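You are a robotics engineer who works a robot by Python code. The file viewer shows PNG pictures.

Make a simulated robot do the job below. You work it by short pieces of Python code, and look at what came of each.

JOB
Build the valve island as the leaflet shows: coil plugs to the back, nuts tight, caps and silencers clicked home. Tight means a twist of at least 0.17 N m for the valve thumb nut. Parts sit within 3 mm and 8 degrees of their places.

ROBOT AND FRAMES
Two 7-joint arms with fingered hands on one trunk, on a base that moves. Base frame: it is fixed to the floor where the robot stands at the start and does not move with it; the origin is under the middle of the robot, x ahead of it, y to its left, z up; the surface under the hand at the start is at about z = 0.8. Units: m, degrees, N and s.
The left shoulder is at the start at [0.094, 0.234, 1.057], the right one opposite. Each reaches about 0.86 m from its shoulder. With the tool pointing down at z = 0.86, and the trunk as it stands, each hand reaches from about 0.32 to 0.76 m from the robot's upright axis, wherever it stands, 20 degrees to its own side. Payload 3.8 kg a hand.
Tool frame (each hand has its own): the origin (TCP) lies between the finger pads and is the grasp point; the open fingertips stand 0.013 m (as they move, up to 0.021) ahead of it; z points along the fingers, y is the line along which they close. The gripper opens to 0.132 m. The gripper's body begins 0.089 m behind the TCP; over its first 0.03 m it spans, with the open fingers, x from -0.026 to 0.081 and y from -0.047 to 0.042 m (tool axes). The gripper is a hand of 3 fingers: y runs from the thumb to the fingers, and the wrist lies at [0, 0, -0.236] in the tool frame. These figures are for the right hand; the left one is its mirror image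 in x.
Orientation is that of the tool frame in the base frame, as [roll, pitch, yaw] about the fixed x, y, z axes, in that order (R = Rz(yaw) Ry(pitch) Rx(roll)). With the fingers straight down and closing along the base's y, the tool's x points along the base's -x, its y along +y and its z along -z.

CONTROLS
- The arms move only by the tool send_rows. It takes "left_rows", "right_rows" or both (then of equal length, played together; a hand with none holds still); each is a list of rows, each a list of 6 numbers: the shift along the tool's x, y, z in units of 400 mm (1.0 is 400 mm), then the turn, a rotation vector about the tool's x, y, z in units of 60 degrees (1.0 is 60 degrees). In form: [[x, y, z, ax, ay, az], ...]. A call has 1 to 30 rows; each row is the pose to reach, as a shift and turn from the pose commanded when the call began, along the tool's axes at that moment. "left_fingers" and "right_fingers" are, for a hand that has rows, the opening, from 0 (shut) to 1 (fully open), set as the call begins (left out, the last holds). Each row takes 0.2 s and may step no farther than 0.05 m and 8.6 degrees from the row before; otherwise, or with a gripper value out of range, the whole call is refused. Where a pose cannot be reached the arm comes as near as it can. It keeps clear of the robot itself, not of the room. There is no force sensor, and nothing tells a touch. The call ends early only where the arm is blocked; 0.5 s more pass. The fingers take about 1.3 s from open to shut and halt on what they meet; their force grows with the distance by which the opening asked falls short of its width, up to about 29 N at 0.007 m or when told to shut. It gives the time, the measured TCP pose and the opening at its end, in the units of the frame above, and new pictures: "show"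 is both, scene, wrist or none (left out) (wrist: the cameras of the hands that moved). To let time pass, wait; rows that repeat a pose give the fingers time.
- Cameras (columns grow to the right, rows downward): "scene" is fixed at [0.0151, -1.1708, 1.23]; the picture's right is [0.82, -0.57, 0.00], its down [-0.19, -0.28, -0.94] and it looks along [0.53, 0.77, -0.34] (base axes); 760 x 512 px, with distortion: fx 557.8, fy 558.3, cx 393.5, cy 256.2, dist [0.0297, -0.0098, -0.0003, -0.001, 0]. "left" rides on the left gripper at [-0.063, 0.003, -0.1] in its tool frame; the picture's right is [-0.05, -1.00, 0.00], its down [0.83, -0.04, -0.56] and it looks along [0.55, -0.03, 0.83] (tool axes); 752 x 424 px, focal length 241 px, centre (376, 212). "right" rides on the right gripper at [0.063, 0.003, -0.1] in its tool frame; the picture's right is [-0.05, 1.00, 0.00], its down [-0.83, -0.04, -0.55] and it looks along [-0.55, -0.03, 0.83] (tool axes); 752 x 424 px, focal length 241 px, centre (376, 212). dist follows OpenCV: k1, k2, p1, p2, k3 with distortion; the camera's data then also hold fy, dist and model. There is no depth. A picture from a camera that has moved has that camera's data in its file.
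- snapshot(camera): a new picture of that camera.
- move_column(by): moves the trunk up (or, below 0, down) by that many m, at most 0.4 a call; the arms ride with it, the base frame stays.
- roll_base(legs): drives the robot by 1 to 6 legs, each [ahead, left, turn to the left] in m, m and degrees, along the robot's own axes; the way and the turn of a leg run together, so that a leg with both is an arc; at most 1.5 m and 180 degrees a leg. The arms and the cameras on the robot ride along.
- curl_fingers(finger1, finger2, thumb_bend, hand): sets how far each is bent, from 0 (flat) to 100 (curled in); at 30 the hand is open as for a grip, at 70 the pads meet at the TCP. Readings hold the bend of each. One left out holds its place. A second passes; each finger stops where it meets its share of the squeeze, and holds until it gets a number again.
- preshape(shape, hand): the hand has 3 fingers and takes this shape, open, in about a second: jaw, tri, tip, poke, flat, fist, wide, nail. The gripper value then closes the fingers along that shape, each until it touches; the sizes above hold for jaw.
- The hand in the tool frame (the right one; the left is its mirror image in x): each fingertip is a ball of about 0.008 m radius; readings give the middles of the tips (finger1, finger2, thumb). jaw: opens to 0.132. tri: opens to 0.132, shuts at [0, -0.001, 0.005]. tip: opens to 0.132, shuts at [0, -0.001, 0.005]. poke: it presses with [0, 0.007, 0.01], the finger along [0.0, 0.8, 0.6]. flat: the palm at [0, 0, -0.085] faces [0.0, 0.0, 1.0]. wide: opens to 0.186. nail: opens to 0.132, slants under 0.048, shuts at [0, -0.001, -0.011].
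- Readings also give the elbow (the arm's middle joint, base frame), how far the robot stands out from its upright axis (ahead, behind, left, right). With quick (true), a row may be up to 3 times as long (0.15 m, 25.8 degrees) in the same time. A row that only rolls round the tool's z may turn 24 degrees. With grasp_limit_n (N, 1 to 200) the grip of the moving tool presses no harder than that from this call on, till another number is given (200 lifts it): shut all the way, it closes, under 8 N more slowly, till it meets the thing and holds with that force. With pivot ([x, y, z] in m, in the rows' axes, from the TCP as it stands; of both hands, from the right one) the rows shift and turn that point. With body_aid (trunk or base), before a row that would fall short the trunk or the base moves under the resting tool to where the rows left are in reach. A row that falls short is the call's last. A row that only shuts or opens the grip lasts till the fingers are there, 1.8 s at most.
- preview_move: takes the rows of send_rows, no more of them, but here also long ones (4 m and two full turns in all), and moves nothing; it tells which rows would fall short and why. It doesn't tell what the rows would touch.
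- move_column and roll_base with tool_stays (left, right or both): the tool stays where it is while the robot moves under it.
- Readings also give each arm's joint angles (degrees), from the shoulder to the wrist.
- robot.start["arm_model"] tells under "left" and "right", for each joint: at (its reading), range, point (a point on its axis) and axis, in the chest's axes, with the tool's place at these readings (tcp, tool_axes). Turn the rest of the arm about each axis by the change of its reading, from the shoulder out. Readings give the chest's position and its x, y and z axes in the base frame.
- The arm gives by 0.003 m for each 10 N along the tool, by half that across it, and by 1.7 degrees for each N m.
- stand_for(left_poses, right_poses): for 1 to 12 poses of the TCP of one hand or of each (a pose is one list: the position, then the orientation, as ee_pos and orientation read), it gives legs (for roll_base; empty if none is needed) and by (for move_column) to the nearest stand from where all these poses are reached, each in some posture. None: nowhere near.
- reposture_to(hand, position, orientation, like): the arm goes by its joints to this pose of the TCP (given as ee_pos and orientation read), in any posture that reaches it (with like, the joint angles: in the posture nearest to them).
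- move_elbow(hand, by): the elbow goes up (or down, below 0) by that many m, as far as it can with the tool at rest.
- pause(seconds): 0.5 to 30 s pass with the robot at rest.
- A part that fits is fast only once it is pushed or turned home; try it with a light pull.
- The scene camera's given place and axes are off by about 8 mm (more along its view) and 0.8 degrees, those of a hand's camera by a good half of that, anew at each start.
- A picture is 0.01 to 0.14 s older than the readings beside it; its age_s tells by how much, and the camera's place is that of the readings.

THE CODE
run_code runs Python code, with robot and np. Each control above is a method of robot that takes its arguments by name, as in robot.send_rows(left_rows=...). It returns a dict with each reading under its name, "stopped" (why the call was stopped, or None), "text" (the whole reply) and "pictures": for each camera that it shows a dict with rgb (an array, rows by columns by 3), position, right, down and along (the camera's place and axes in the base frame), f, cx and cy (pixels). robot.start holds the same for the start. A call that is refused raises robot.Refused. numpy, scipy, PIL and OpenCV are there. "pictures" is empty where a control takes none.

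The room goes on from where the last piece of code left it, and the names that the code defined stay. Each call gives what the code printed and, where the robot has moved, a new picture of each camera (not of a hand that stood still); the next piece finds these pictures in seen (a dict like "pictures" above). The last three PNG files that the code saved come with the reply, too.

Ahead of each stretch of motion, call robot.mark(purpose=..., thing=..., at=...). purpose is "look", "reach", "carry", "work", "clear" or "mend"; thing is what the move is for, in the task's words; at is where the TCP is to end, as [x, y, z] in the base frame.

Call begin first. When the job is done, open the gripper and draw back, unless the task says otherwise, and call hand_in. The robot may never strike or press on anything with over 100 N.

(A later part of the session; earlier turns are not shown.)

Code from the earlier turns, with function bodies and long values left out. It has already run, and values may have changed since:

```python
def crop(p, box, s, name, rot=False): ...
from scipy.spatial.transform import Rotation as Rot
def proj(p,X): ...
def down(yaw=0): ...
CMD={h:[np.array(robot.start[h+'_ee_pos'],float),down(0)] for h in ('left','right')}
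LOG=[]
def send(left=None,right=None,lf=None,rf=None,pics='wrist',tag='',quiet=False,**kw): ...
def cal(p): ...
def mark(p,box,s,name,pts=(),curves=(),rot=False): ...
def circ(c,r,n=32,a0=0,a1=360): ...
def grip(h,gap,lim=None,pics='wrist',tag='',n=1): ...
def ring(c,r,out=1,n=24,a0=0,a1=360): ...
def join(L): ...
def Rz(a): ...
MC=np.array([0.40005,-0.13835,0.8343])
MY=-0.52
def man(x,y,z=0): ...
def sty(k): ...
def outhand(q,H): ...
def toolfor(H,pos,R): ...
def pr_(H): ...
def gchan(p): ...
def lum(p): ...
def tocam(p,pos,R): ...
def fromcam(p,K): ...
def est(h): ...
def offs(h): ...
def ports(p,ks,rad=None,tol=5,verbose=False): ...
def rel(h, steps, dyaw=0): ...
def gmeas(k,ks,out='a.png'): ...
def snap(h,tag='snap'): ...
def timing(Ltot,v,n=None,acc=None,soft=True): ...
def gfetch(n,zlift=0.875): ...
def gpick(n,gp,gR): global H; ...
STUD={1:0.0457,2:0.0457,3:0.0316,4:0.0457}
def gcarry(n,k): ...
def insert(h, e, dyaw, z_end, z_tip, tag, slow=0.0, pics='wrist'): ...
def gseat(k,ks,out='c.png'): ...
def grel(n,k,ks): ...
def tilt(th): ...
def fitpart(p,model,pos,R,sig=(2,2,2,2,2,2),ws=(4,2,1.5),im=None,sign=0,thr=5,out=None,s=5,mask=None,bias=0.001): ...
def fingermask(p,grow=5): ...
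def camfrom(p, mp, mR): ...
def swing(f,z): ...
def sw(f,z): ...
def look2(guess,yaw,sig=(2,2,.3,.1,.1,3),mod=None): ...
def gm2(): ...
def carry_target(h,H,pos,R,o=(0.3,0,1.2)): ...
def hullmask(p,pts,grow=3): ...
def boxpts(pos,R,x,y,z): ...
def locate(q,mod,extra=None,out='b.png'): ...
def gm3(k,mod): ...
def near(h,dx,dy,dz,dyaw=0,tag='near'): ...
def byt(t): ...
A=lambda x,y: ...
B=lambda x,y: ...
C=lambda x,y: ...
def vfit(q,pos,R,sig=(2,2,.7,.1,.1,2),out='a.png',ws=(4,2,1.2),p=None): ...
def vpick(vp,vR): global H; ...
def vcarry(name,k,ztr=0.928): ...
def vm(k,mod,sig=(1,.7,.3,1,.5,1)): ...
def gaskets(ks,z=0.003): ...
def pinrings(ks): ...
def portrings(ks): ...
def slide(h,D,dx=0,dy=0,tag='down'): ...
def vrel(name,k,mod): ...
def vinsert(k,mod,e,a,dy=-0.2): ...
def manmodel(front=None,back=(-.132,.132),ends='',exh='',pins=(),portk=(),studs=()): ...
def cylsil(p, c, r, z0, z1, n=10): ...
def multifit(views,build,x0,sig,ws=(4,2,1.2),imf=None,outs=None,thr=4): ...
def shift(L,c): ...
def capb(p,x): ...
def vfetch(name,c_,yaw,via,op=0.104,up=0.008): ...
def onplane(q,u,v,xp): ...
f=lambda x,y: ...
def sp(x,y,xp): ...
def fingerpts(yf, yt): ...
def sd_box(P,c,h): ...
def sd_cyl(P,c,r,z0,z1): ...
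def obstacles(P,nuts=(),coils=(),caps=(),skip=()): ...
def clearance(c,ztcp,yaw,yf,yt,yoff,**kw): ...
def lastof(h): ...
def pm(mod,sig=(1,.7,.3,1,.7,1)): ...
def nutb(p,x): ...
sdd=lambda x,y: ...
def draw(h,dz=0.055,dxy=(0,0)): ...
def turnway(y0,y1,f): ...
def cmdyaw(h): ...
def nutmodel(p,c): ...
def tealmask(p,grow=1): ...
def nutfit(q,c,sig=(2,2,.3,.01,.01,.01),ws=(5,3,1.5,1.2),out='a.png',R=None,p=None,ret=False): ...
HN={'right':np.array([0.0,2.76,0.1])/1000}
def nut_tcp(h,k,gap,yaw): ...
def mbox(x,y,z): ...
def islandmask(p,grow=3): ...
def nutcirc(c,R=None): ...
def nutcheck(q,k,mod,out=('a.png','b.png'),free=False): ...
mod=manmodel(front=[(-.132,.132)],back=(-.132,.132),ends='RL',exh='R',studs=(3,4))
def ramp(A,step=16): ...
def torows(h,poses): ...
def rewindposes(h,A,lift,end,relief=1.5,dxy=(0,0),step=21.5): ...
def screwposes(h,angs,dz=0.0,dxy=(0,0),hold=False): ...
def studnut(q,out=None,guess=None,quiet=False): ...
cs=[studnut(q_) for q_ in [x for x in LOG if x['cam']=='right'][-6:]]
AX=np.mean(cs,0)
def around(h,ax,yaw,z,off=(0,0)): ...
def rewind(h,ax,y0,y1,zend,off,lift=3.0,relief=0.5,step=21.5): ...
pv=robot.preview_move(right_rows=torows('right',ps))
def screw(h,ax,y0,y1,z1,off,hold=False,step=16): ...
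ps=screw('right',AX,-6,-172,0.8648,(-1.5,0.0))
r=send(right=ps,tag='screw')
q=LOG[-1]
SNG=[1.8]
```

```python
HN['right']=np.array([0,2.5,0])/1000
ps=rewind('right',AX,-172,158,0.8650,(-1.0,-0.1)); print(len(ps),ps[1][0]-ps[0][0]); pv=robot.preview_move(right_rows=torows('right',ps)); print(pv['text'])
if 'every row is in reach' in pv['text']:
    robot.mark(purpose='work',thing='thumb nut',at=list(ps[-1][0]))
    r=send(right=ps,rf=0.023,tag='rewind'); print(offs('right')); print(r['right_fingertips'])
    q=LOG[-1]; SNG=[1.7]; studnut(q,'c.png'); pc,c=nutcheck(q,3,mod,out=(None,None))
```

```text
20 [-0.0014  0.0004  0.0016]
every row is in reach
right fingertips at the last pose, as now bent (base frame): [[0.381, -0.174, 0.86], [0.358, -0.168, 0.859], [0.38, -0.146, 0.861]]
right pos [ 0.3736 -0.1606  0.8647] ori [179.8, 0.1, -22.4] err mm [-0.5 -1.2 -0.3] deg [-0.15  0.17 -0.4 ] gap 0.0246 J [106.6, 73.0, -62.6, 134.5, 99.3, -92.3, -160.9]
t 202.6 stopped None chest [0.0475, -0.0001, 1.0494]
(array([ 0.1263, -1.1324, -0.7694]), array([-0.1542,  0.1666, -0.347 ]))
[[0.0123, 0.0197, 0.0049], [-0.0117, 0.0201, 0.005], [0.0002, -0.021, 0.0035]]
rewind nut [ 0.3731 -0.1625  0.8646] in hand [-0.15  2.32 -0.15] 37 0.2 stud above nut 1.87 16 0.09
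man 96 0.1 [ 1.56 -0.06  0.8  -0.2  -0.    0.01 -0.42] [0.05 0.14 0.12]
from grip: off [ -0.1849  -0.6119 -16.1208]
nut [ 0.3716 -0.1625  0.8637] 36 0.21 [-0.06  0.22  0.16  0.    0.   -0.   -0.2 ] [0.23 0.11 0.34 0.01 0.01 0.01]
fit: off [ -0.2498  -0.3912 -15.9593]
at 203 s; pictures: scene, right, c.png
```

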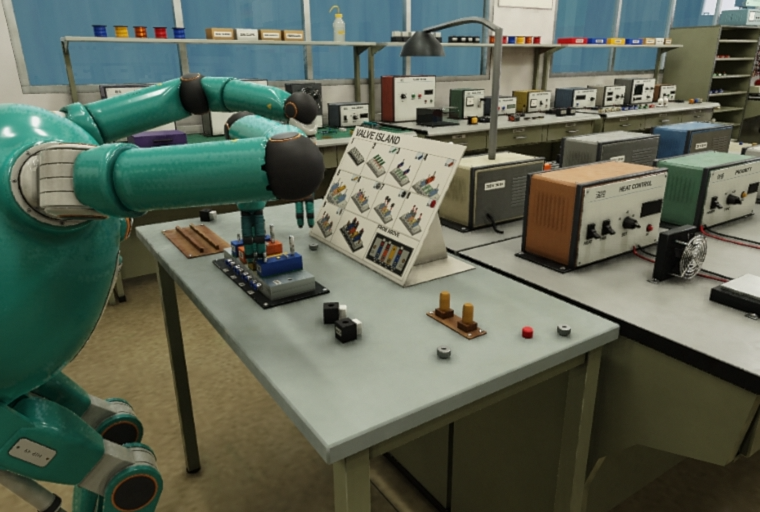

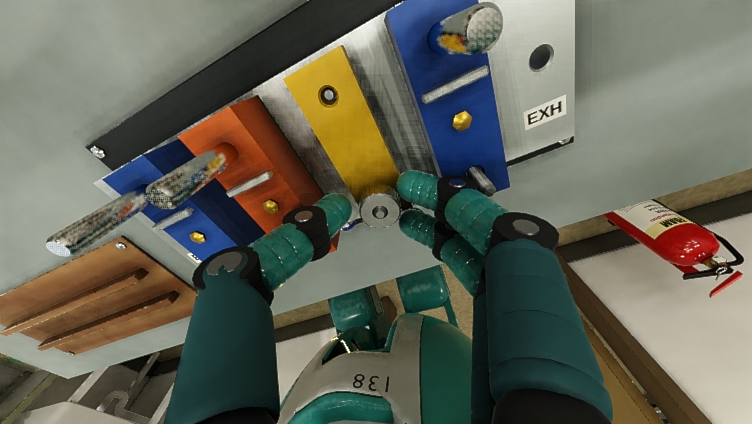

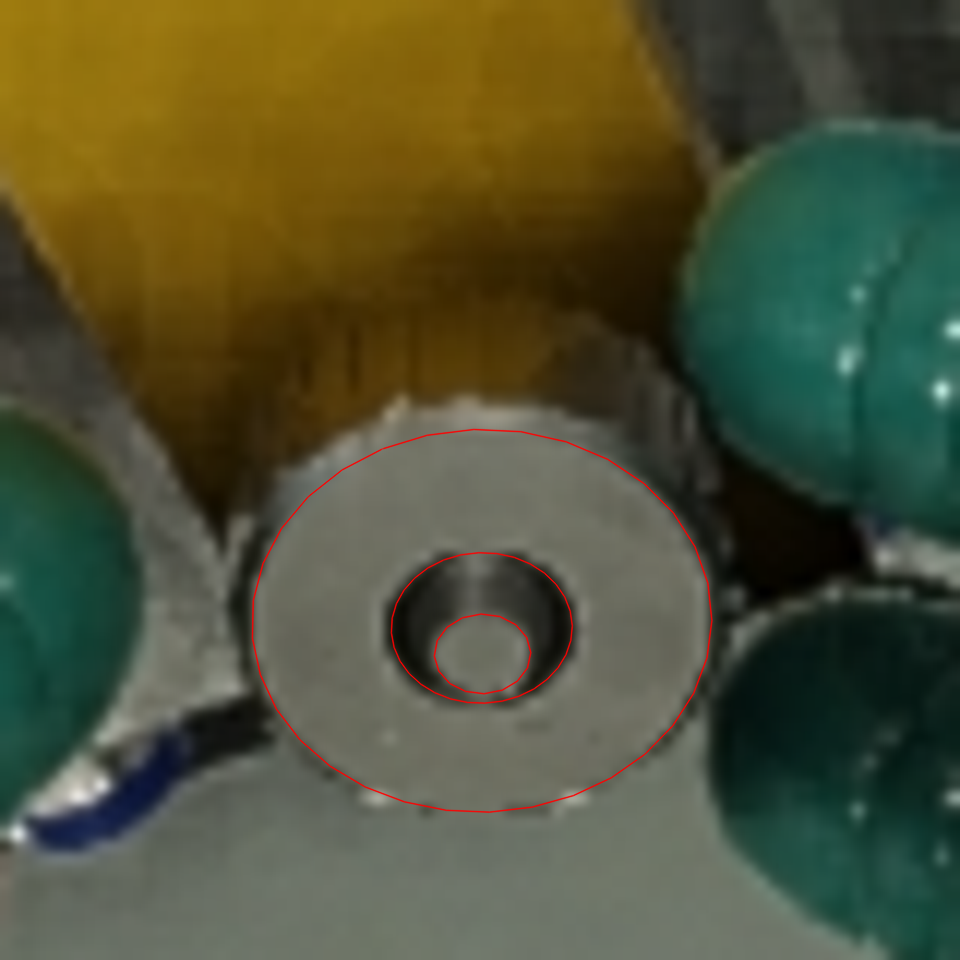

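```python
ps=screw('right',AX,158,-6,0.8647,(-1.0,-0.4),hold=True)
robot.mark(purpose='work',thing='thumb nut',at=list(ps[-1][0]))
r=send(right=ps,rf=0.0,tag='screw'); print(offs('right')); print(r['right_fingertips'])
q=LOG[-1]; SNG=[2.2]; studnut(q); crop(q,(340,160,420,240),12,'c.png')
```

```text
right pos [ 0.3715 -0.164   0.8637] ori [-180.0, -0.1, 173.5] err mm [-1.4 -0.1 -1. ] deg [ 0.01  0.1  -0.5 ] gap 0.0119 J [113.5, 75.8, -70.4, 135.4, 100.8, -87.6, 2.2]
t 206.1 stopped None chest [0.0471, -0.0011, 1.048]
(array([-1.1848, -0.4453, -0.6937]), array([ 0.0127,  0.0871, -0.4393]))
[[0.0121, 0.0126, 0.0054], [-0.0121, 0.0129, 0.0057], [-0.0009, -0.0134, 0.0032]]
screw nut [ 0.3724 -0.1618  0.8644] in hand [-0.35  2.37 -0.18] 42 0.22 stud above nut 2.13 16 0.13
at 206 s; pictures: scene, right, c.png
```

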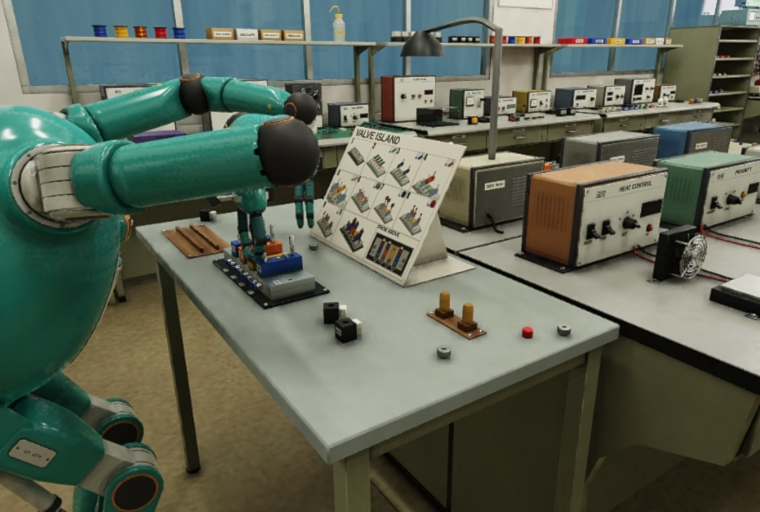

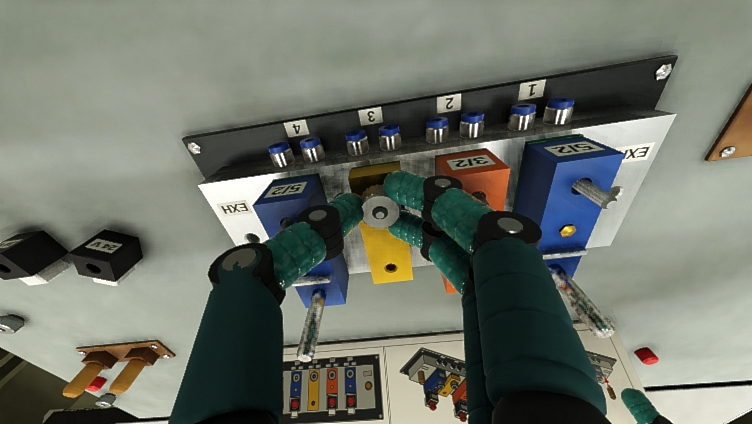

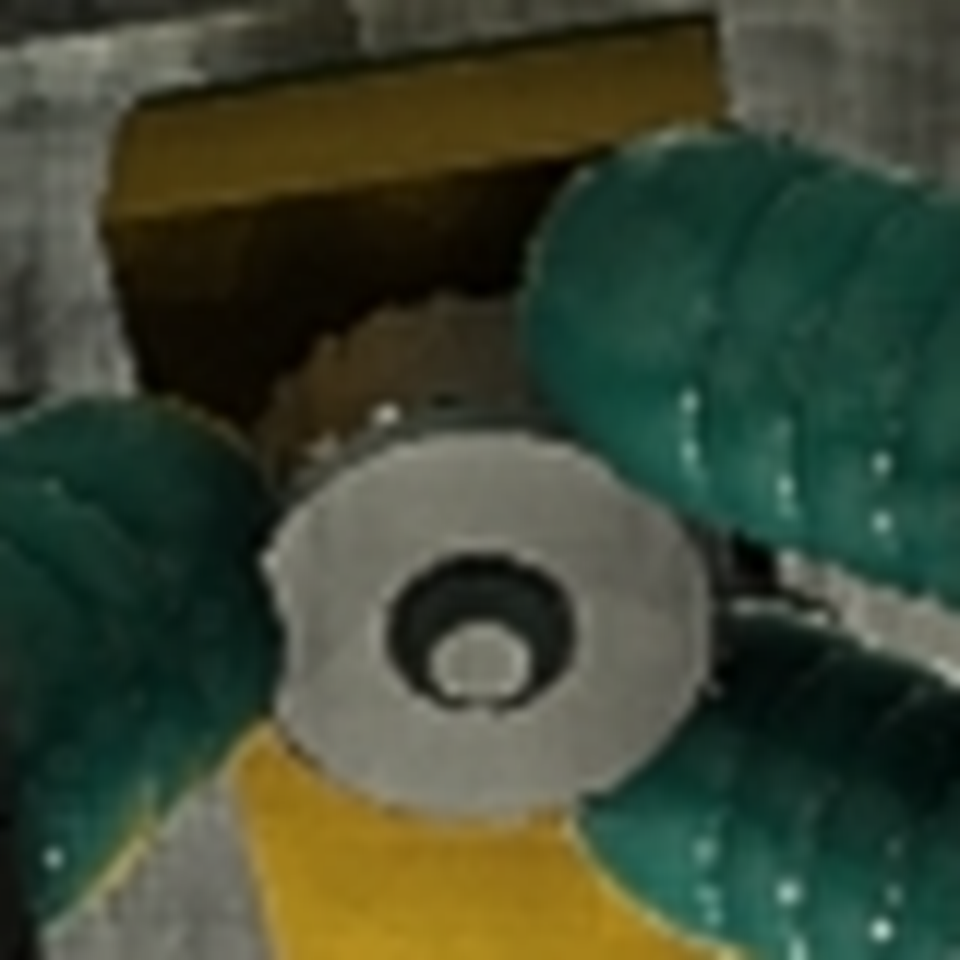

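```python
ps=screw('right',AX,-6,-172,0.8645,(-1.0,-0.4))
robot.mark(purpose='work',thing='thumb nut',at=list(ps[-1][0]))
r=send(right=ps,tag='screw'); print(offs('right')); print(r['right_fingertips'])
q=LOG[-1]; SNG=[2.5]; studnut(q); crop(q,(340,160,420,240),12,'c.png')
```

```text
right pos [ 0.3733 -0.1602  0.8629] ori [180.0, 0.2, 8.1] err mm [ 0.5 -1.3 -1.6] deg [-0.03  0.2   0.1 ] gap 0.012 J [120.1, 75.9, -78.3, 135.0, 101.7, -83.8, 167.4]
t 209.5 stopped None chest [0.0476, -0.001, 1.0483]
(array([ 0.5119, -1.6994, -0.9571]), array([-0.0845,  0.2097,  0.0822]))
[[0.0121, 0.0126, 0.0054], [-0.0121, 0.0129, 0.0057], [-0.0008, -0.0153, 0.0046]]
screw nut [ 0.3726 -0.1632  0.8637] in hand [-0.39  2.11 -0.08] 29 0.17 stud above nut 2.54 14 0.14
at 209 s; pictures: scene, right, c.png
```

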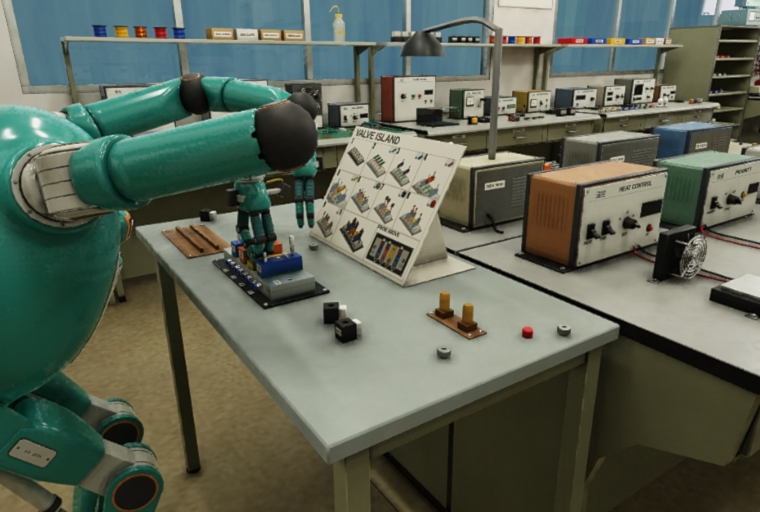

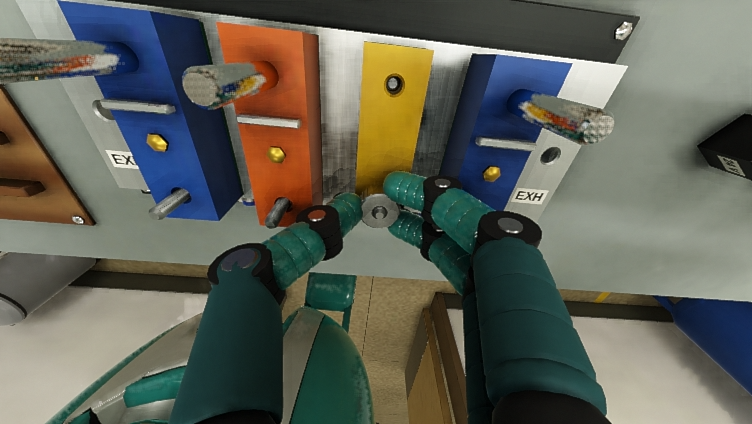

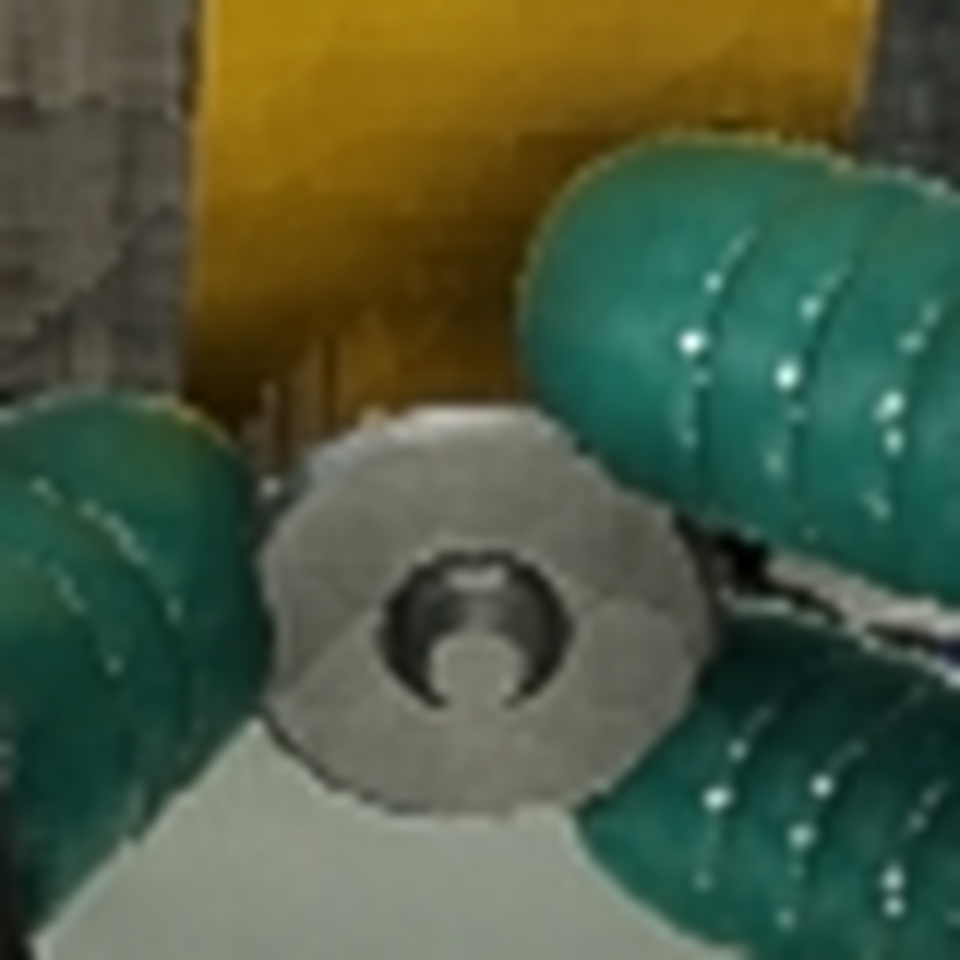

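```python
ps=rewind('right',AX,-172,158,0.8643,(-0.6,-0.6)); pv=robot.preview_move(right_rows=torows('right',ps)); print(pv['text'])
if 'every row is in reach' in pv['text']:
    robot.mark(purpose='work',thing='thumb nut',at=list(ps[-1][0]))
    r=send(right=ps,rf=0.023,tag='rewind'); print(offs('right')); print(r['right_fingertips'])
    q=LOG[-1]; SNG=[2.6]; studnut(q,'c.png'); pc,c=nutcheck(q,3,mod,out=(None,None))
```

```text
every row is in reach
right fingertips at the last pose, as now bent (base frame): [[0.38, -0.175, 0.859], [0.358, -0.167, 0.859], [0.379, -0.145, 0.86]]
right pos [ 0.3727 -0.1593  0.8629] ori [-179.9, 0.2, -22.0] err mm [-1.  -0.4 -1.4] deg [ 0.17  0.15 -0.  ] gap 0.0225 J [106.9, 72.9, -62.0, 134.7, 99.7, -92.6, -160.6]
t 215.1 stopped None chest [0.0471, 0.001, 1.0459]
(array([-0.9548,  0.3196, -1.5831]), array([ 0.083 ,  0.1577, -0.0795]))
[[0.0122, 0.0183, 0.0051], [-0.0123, 0.0192, 0.005], [0.0002, -0.0203, 0.0037]]
rewind nut [ 0.3729 -0.1621  0.8629] in hand [ 1.36  3.25 -0.11] 41 0.21 stud above nut 2.77 15 0.18
man 95 0.1 [ 1.36  0.28  0.1  -0.09  0.01  0.02 -0.43] [0.05 0.14 0.12]
from grip: off [ -1.2725   0.8577 -17.0088]
nut [ 0.3715 -0.1624  0.8628] 39 0.24 [ 0.95 -1.2   0.1  -0.    0.   -0.   -0.16] [0.18 0.1  0.26 0.01 0.01 0.01]
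fit: off [ -0.3148  -0.3357 -16.9059]
at 215 s; pictures: scene, right, c.png
```

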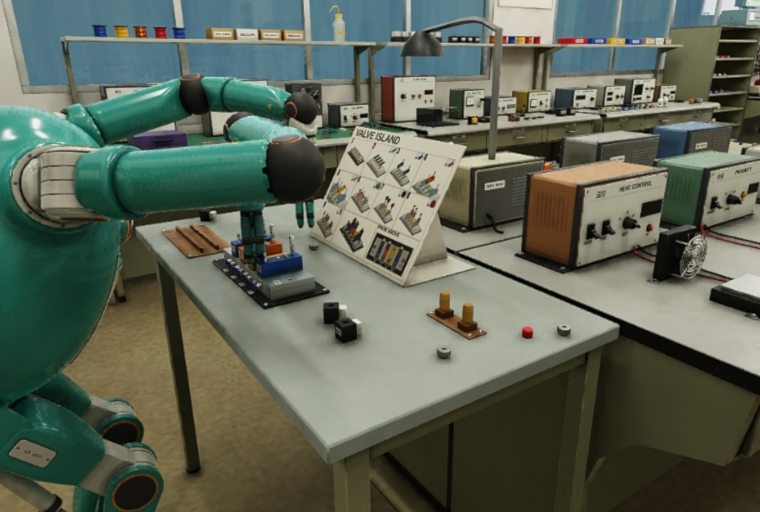

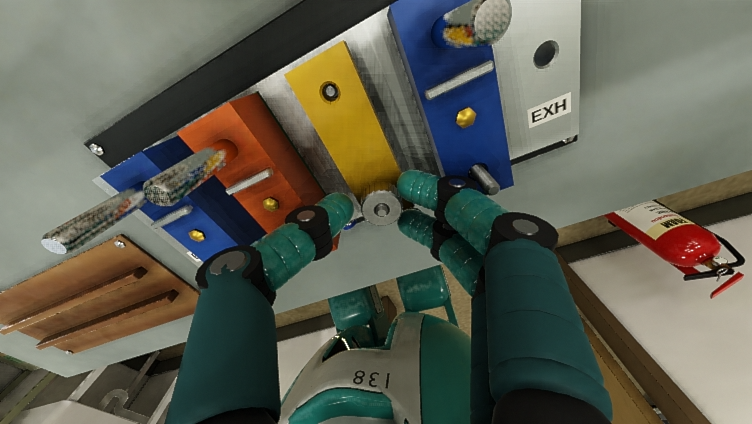

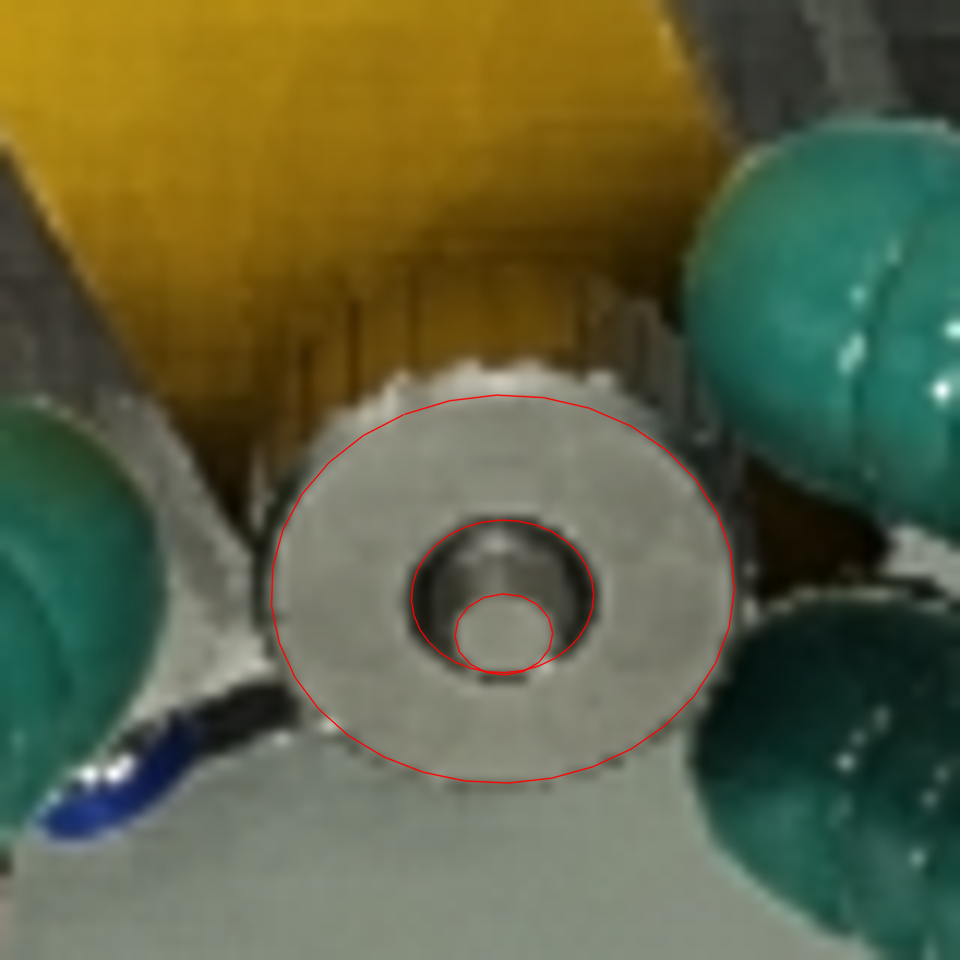

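```python
ps=screw('right',AX,158,-6,0.8643,(-1.0,-0.2),hold=True)
robot.mark(purpose='work',thing='thumb nut',at=list(ps[-1][0]))
r=send(right=ps,rf=0.0,tag='screw'); print(offs('right')); print(r['right_fingertips'])
q=LOG[-1]; SNG=[3.0]; studnut(q); crop(q,(340,160,420,240),12,'c.png')
```

```text
right pos [ 0.3726 -0.1663  0.8632] ori [179.9, -0.2, 174.2] err mm [-0.3 -2.2 -1.1] deg [0.12 0.19 0.2 ] gap 0.0134 J [110.7, 75.5, -68.9, 135.1, 99.6, -88.0, 1.2]
t 218.8 stopped None chest [0.0455, 0.0001, 1.0521]
(array([-0.2329, -1.5278, -1.3413]), array([0.1372, 0.1616, 0.1791]))
[[0.0123, 0.0145, 0.0045], [-0.0122, 0.0126, 0.0046], [0.0001, -0.0135, 0.003]]
screw nut [ 0.3722 -0.162   0.8629] in hand [ 1.01  3.36 -0.09] 35 0.23 stud above nut 2.95 14 0.16
at 219 s; pictures: scene, right, c.png
```

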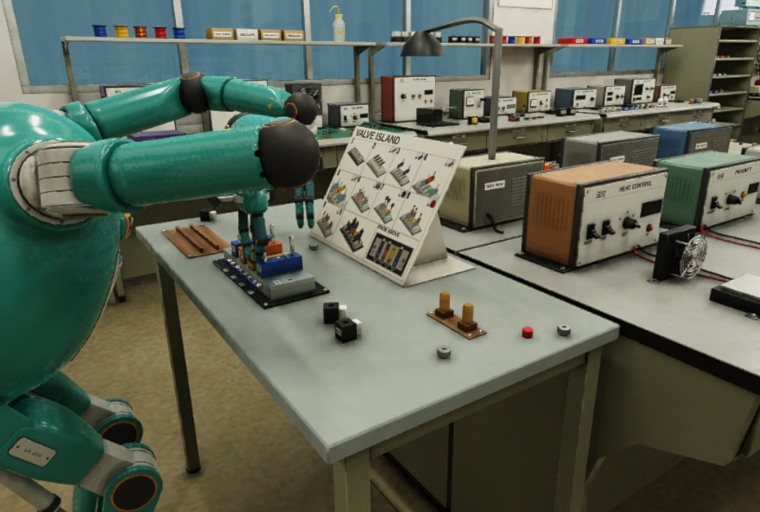

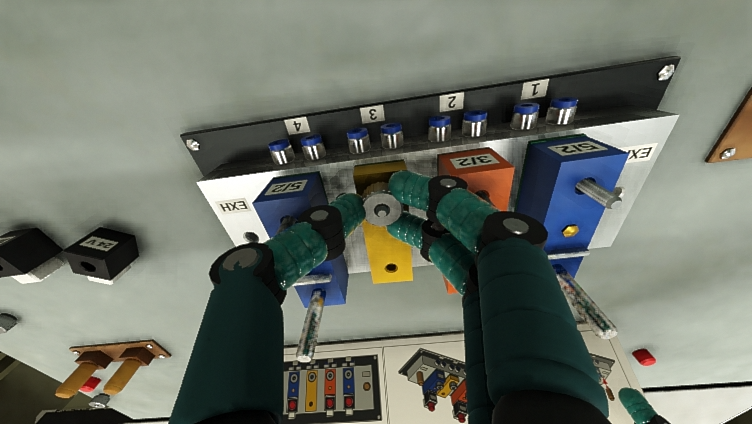

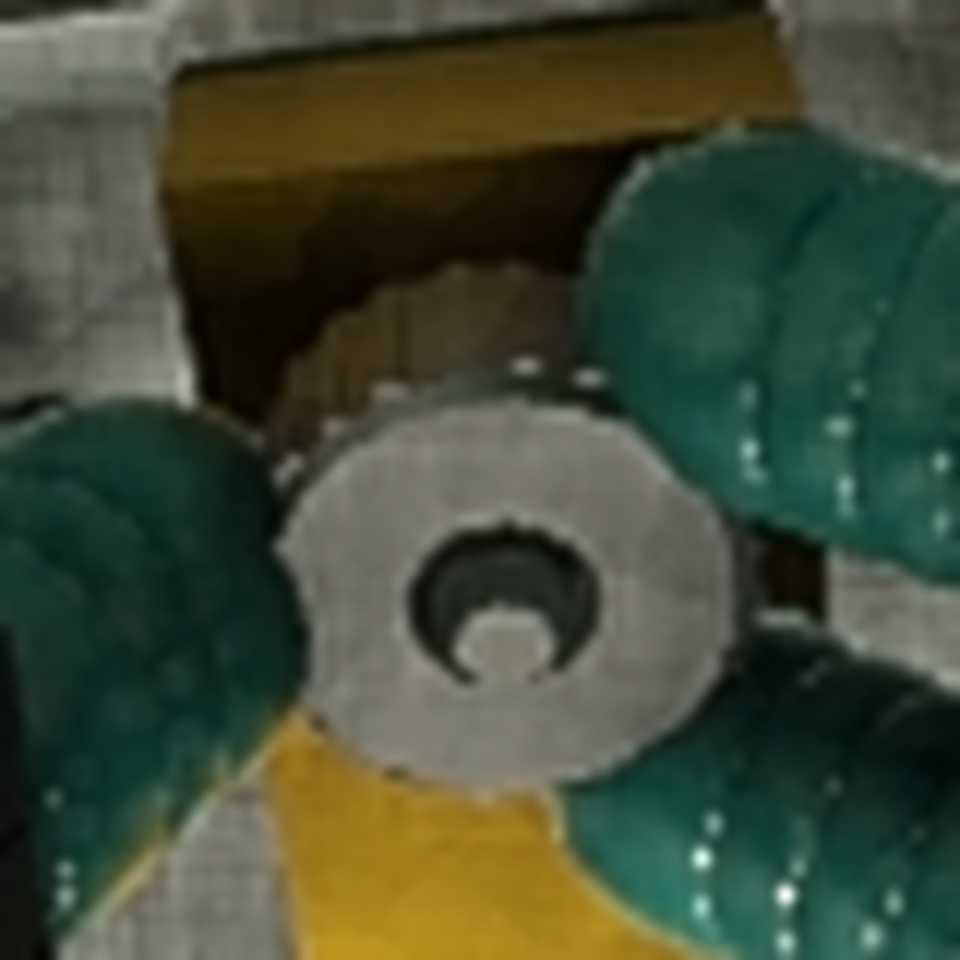

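```python
HN['right']=np.array([0.6,3.0,0])/1000
ps=screw('right',AX,-6,-172,0.8643,(-0.4,-0.8))
robot.mark(purpose='work',thing='thumb nut',at=list(ps[-1][0]))
r=send(right=ps,tag='screw'); print(offs('right')); print(r['right_fingertips'])
q=LOG[-1]; SNG=[3.3]; studnut(q); crop(q,(340,160,420,240),12,'c.png')
```

```text
right pos [ 0.3755 -0.1563  0.865 ] ori [-180.0, -0.4, 8.1] err mm [4.  1.8 0.7] deg [ 0.06 -0.4   0.1 ] gap 0.0121 J [117.9, 75.1, -76.8, 135.0, 100.1, -84.1, 168.1]
t 221.6 stopped None chest [0.0462, -0.0006, 1.0509]
(array([ 3.5357,  0.9754, -0.4176]), array([ 0.0583, -0.4204,  0.0732]))
[[0.0122, 0.0044, 0.0011], [-0.0121, 0.0181, 0.0059], [0.0002, -0.0125, 0.0023]]
screw nut [ 0.3758 -0.16    0.8639] in hand [ 0.22  3.44 -0.  ] 6 0.18 stud above nut 4.06 6 0.19
at 222 s; pictures: scene, right, c.png
```

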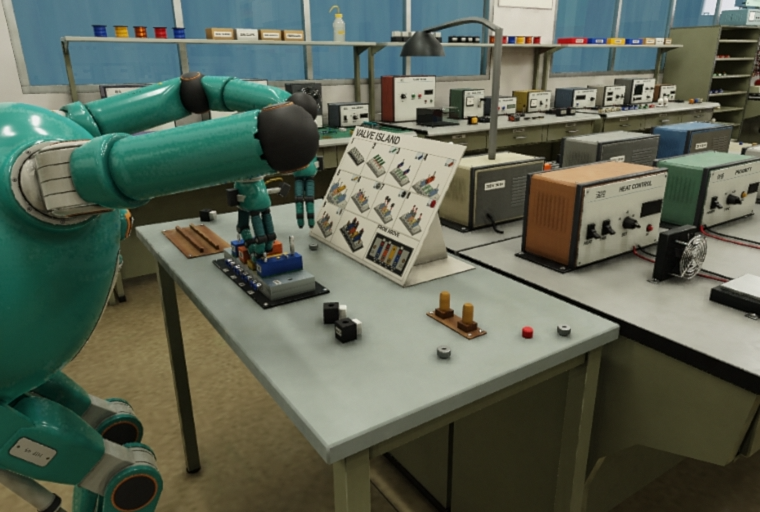

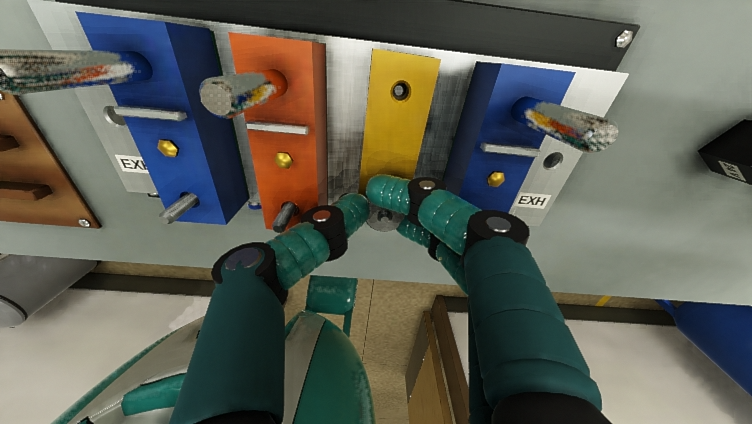

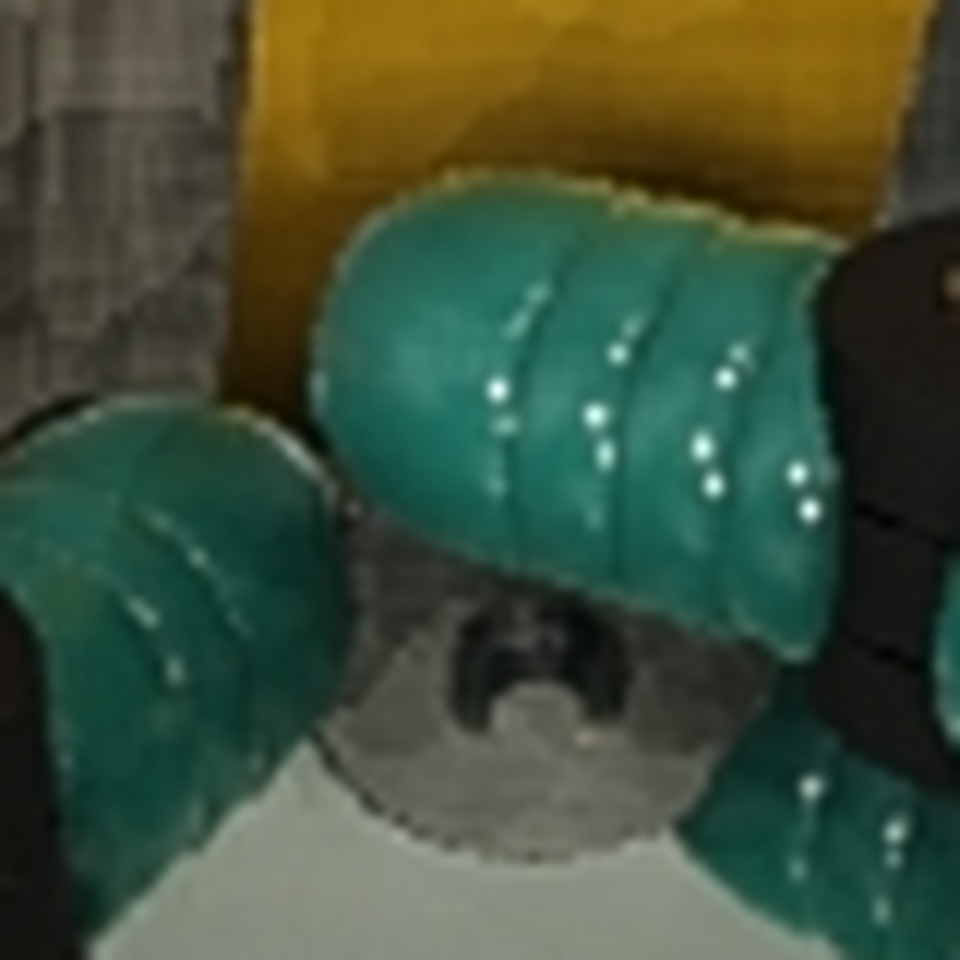

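```python
def camyaw(q,mod,k=3):
    # the hand's yaw against the manifold, from the picture
    p=cal(q); tp,tR=q['tool']; c0=tp+tR.apply(HN[q['cam']]); m=fingermask(p)|islandmask(p)|hullmask(p,nutcirc(c0))
    mp,mR,info=fitpart(p,mod,MC,Rz(MY),sig=(2,2,1,.3,.3,1),ws=(4,2,1.2),im=lum(p),mask=m,bias=0.3)
    pc=camfrom(p,mp,mR); Rc=Rot.from_matrix(np.array([pc['right'],pc['down'],pc['along']]).T); Rp=Rot.from_matrix(np.array([p['right'],p['down'],p['along']]).T)
    Rt=Rc*Rp.inv()*tR
    return (Rt*down(0).inv()).as_euler('xyz',degrees=True), info['sd'][5], pc
mod2=manmodel(front=[(-.132,.132)],back=(-.132,.132),ends='RL',exh='RL',studs=(1,2))
q1=LOG[-1]; print(camyaw(q1,mod2)[:2], cmdyaw('right'))
robot.mark(purpose='work',thing='thumb nut',at=list(CMD['right'][0]))
r=grip('right',0.023,tag='open'); print(offs('right')); print(r['right_fingertips'])
q=LOG[-1]; print(camyaw(q,mod2)[:2]); HN['right']=np.array([0,2.5,0])/1000; studnut(q,'c.png')
for q_ in [x for x in LOG if x['cam']=='right' and x['tag']=='screw'][1::2]: print(camyaw(q_,mod2)[:2], q_['rd']['right_orientation'])
```

```text
(array([   0.0993,    0.2731, -171.8837]), np.float64(0.02)) -172.0
right pos [ 0.3746 -0.1562  0.8647] ori [-179.7, -0.6, 7.9] err mm [3.1 1.9 0.4] deg [ 0.38 -0.55 -0.1 ] gap 0.0204 J [117.9, 75.2, -76.7, 135.2, 100.1, -83.8, 168.3]
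t 223.1 stopped None chest [0.046, -0.0004, 1.0509]
(array([ 2.7285,  1.6898, -0.332 ]), array([ 0.3822, -0.5535, -0.0603]))
[[0.0115, 0.0076, 0.0012], [-0.0121, 0.0207, 0.0059], [0.0006, -0.0164, 0.003]]
(array([  -0.4612,    0.6654, -172.1684]), np.float64(0.02))
open nut [ 0.3737 -0.1609  0.8642] in hand [-0.94  4.9  -0.05] 15 0.43 stud above nut 4.57 9 0.45
(array([   0.1067,    0.3402, -167.0796]), np.float64(0.03)) [179.8, -0.2, 12.9]
(array([   0.4479,   -0.4314, -170.4701]), np.float64(0.03)) [179.9, 0.0, 9.7]
(array([  -0.1098,    0.0479, -172.1017]), np.float64(0.02)) [179.8, -0.1, 8.1]
(array([   0.0027,   -0.1069, -171.9233]), np.float64(0.02)) [180.0, 0.2, 8.1]
(array([   0.0993,    0.2731, -171.8837]), np.float64(0.02)) [-180.0, -0.4, 8.1]
at 223 s; pictures: scene, right, c.png
```

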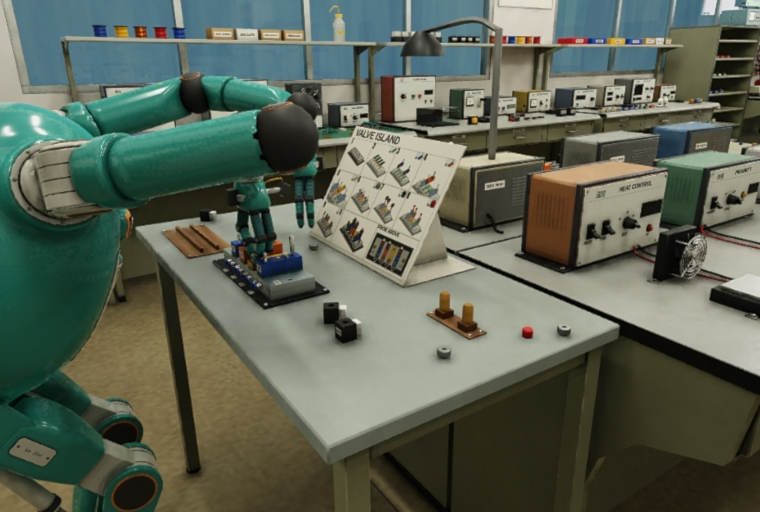

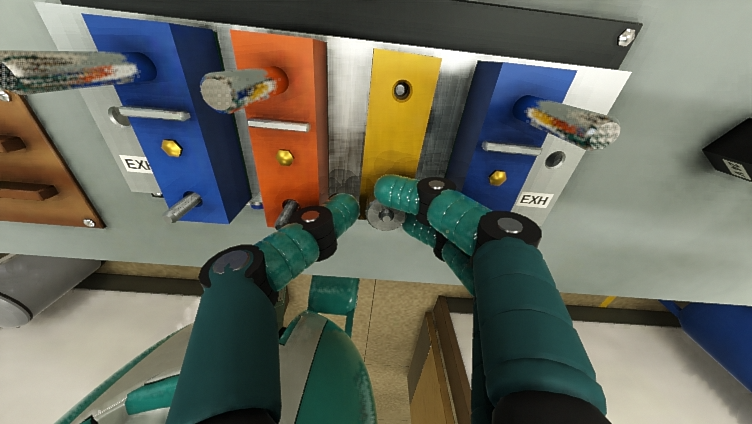

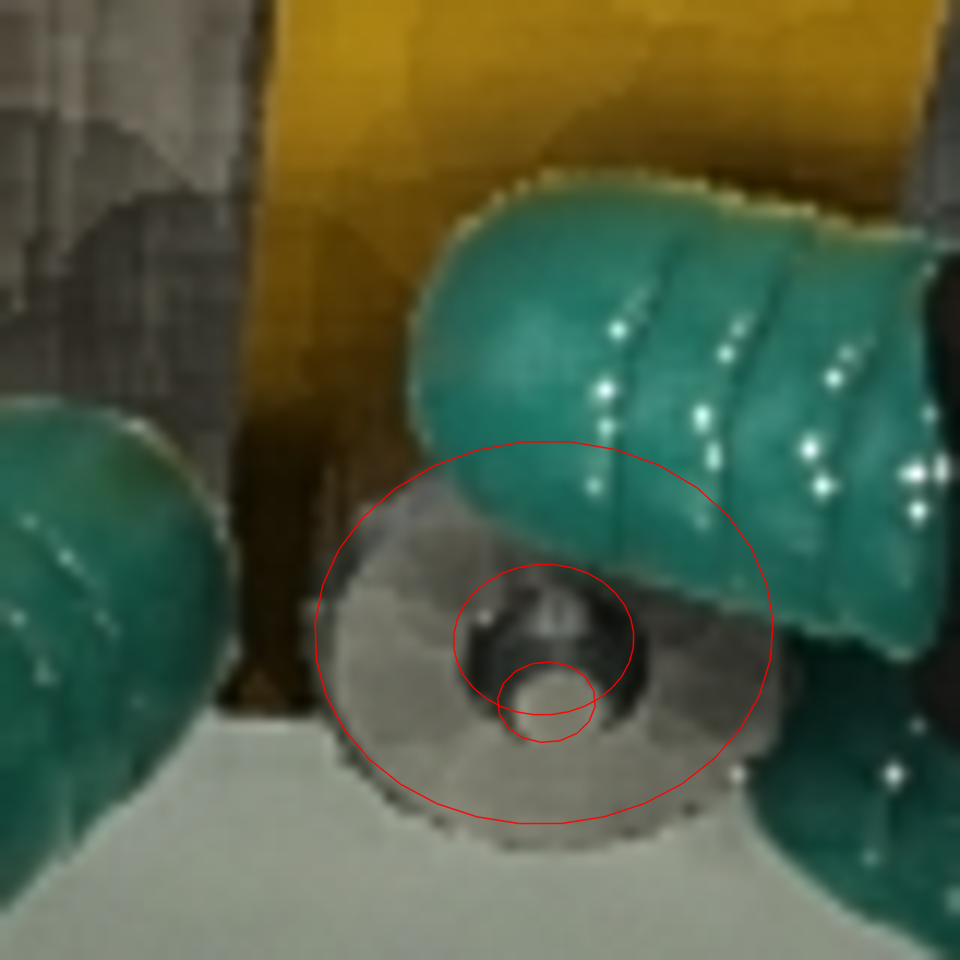

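```python
robot.mark(purpose='clear',thing='thumb nut',at=list(CMD['right'][0]+[0,0,0.012]))
r=send(right=rel('right',[(0.5,0,3),(1,0,8),(1,0,12)]),tag='lift'); print(offs('right')); print(r['right_fingertips'],r['right_bend'])
q=LOG[-1]; print(camyaw(q,mod2)[:2]); crop(q,(330,140,430,240),10,'c.png')
```

```text
right pos [ 0.3727 -0.1575  0.8755] ori [-179.9, -0.1, 8.0] err mm [ 0.2  0.6 -0.8] deg [ 0.11 -0.09  0.  ] gap 0.0225 J [119.0, 75.7, -75.7, 135.0, 102.3, -85.1, 167.8]
t 224.2 stopped None chest [0.045, 0.0003, 1.0515]
(array([-0.6557,  0.4432, -1.0476]), array([ 0.1075, -0.1751,  0.0372]))
[[0.0121, 0.017, 0.0044], [-0.0127, 0.0203, 0.0055], [-0.0009, -0.0192, 0.004]] [65.0, 63.0, 63.0]
(array([  -0.098 ,    0.3366, -171.9674]), np.float64(0.02))
at 224 s; pictures: scene, right, c.png
```

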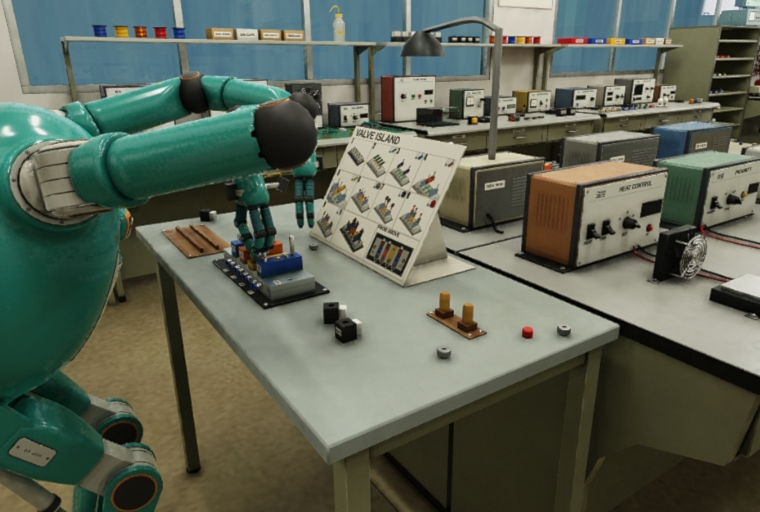

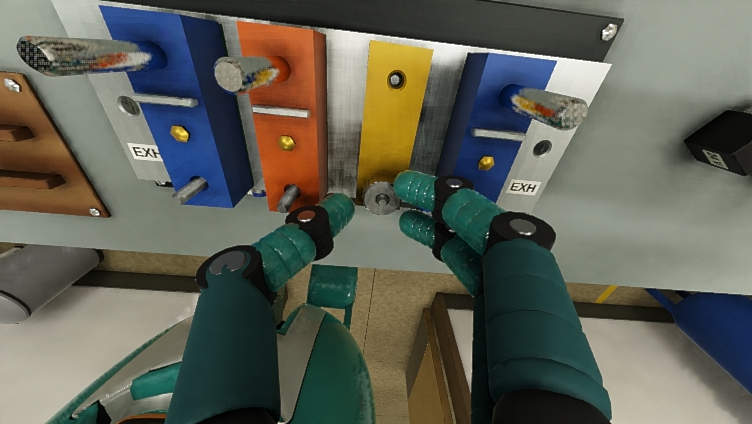

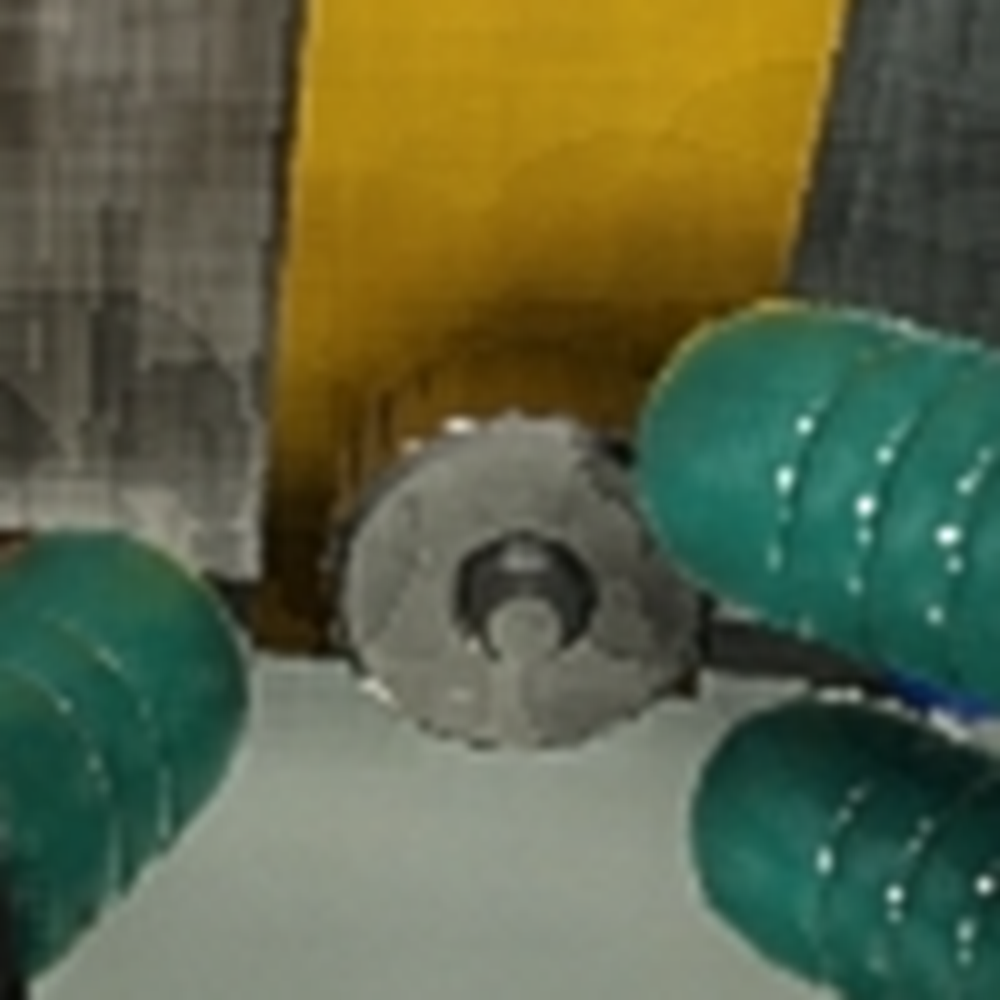

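```python
h='right'; off=(-0.7,-0.2); zt=0.8643; z0=CMD[h][0][2]
ps=[around(h,AX,-172+a,z,off) for a,z in [(8,z0),(29,z0),(50,z0),(71,z0),(79.5,z0-0.004),(87,z0-0.008),(91,zt+0.001),(92,zt)]]
pv=robot.preview_move(right_rows=torows('right',ps)); print(pv['text'], ps[0][0]-CMD[h][0])
robot.mark(purpose='reach',thing='thumb nut',at=list(ps[-1][0]))
r=send(right=ps,rf=0.026,tag='regrip'); print(offs('right')); print(r['right_fingertips'])
mod3=manmodel(front=[(-.132,.132)],back=(-.132,.132),ends='RL',exh='RL')
q=LOG[-1]; SNG=[3.3]; studnut(q,'c.png'); print(camyaw(q,mod3)[:2]); pc,c=nutcheck(q,3,mod3,out=(None,'b.png'))
```

```text
every row is in reach
right fingertips at the last pose, as now bent (base frame): [[0.385, -0.148, 0.859], [0.392, -0.171, 0.859], [0.351, -0.166, 0.86]] [-0.0004 -0.0011  0.    ]
right pos [ 0.3704 -0.1635  0.8635] ori [-180.0, -0.2, 99.8] err mm [ 0.  -1.5 -0.8] deg [ 0.2   0.03 -0.2 ] gap 0.0262 J [112.1, 75.2, -70.3, 135.5, 99.8, -87.2, 76.4]
t 226.4 stopped None chest [0.0471, 0.0008, 1.0517]
(array([ 0.727 , -0.0841, -1.1619]), array([ 0.2178,  0.0527, -0.2023]))
[[0.0121, 0.021, 0.0057], [-0.0123, 0.0209, 0.0056], [0.0004, -0.0222, 0.0038]]
regrip nut [ 0.3728 -0.1618  0.8637] in hand [-0.06  1.95 -0.35] 50 0.19 stud above nut 2.84 13 0.06
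(array([ -0.1065,   0.1479, -80.177 ]), np.float64(0.1))
man 37 0.17 [ 0.82  0.53  0.45  0.01 -0.    0.    0.1 ] [0.14 0.43 0.47]
from grip: off [  0.6714  -0.0776 -16.8043]
nut [ 0.372  -0.1623  0.8633] 50 0.19 [-0.53 -0.14  0.37 -0.   -0.   -0.    0.02] [0.08 0.36 0.56 0.01 0.01 0.01]
fit: off [  0.1413  -0.2235 -16.4356]
at 226 s; pictures: scene, right, c.png, b.png
```

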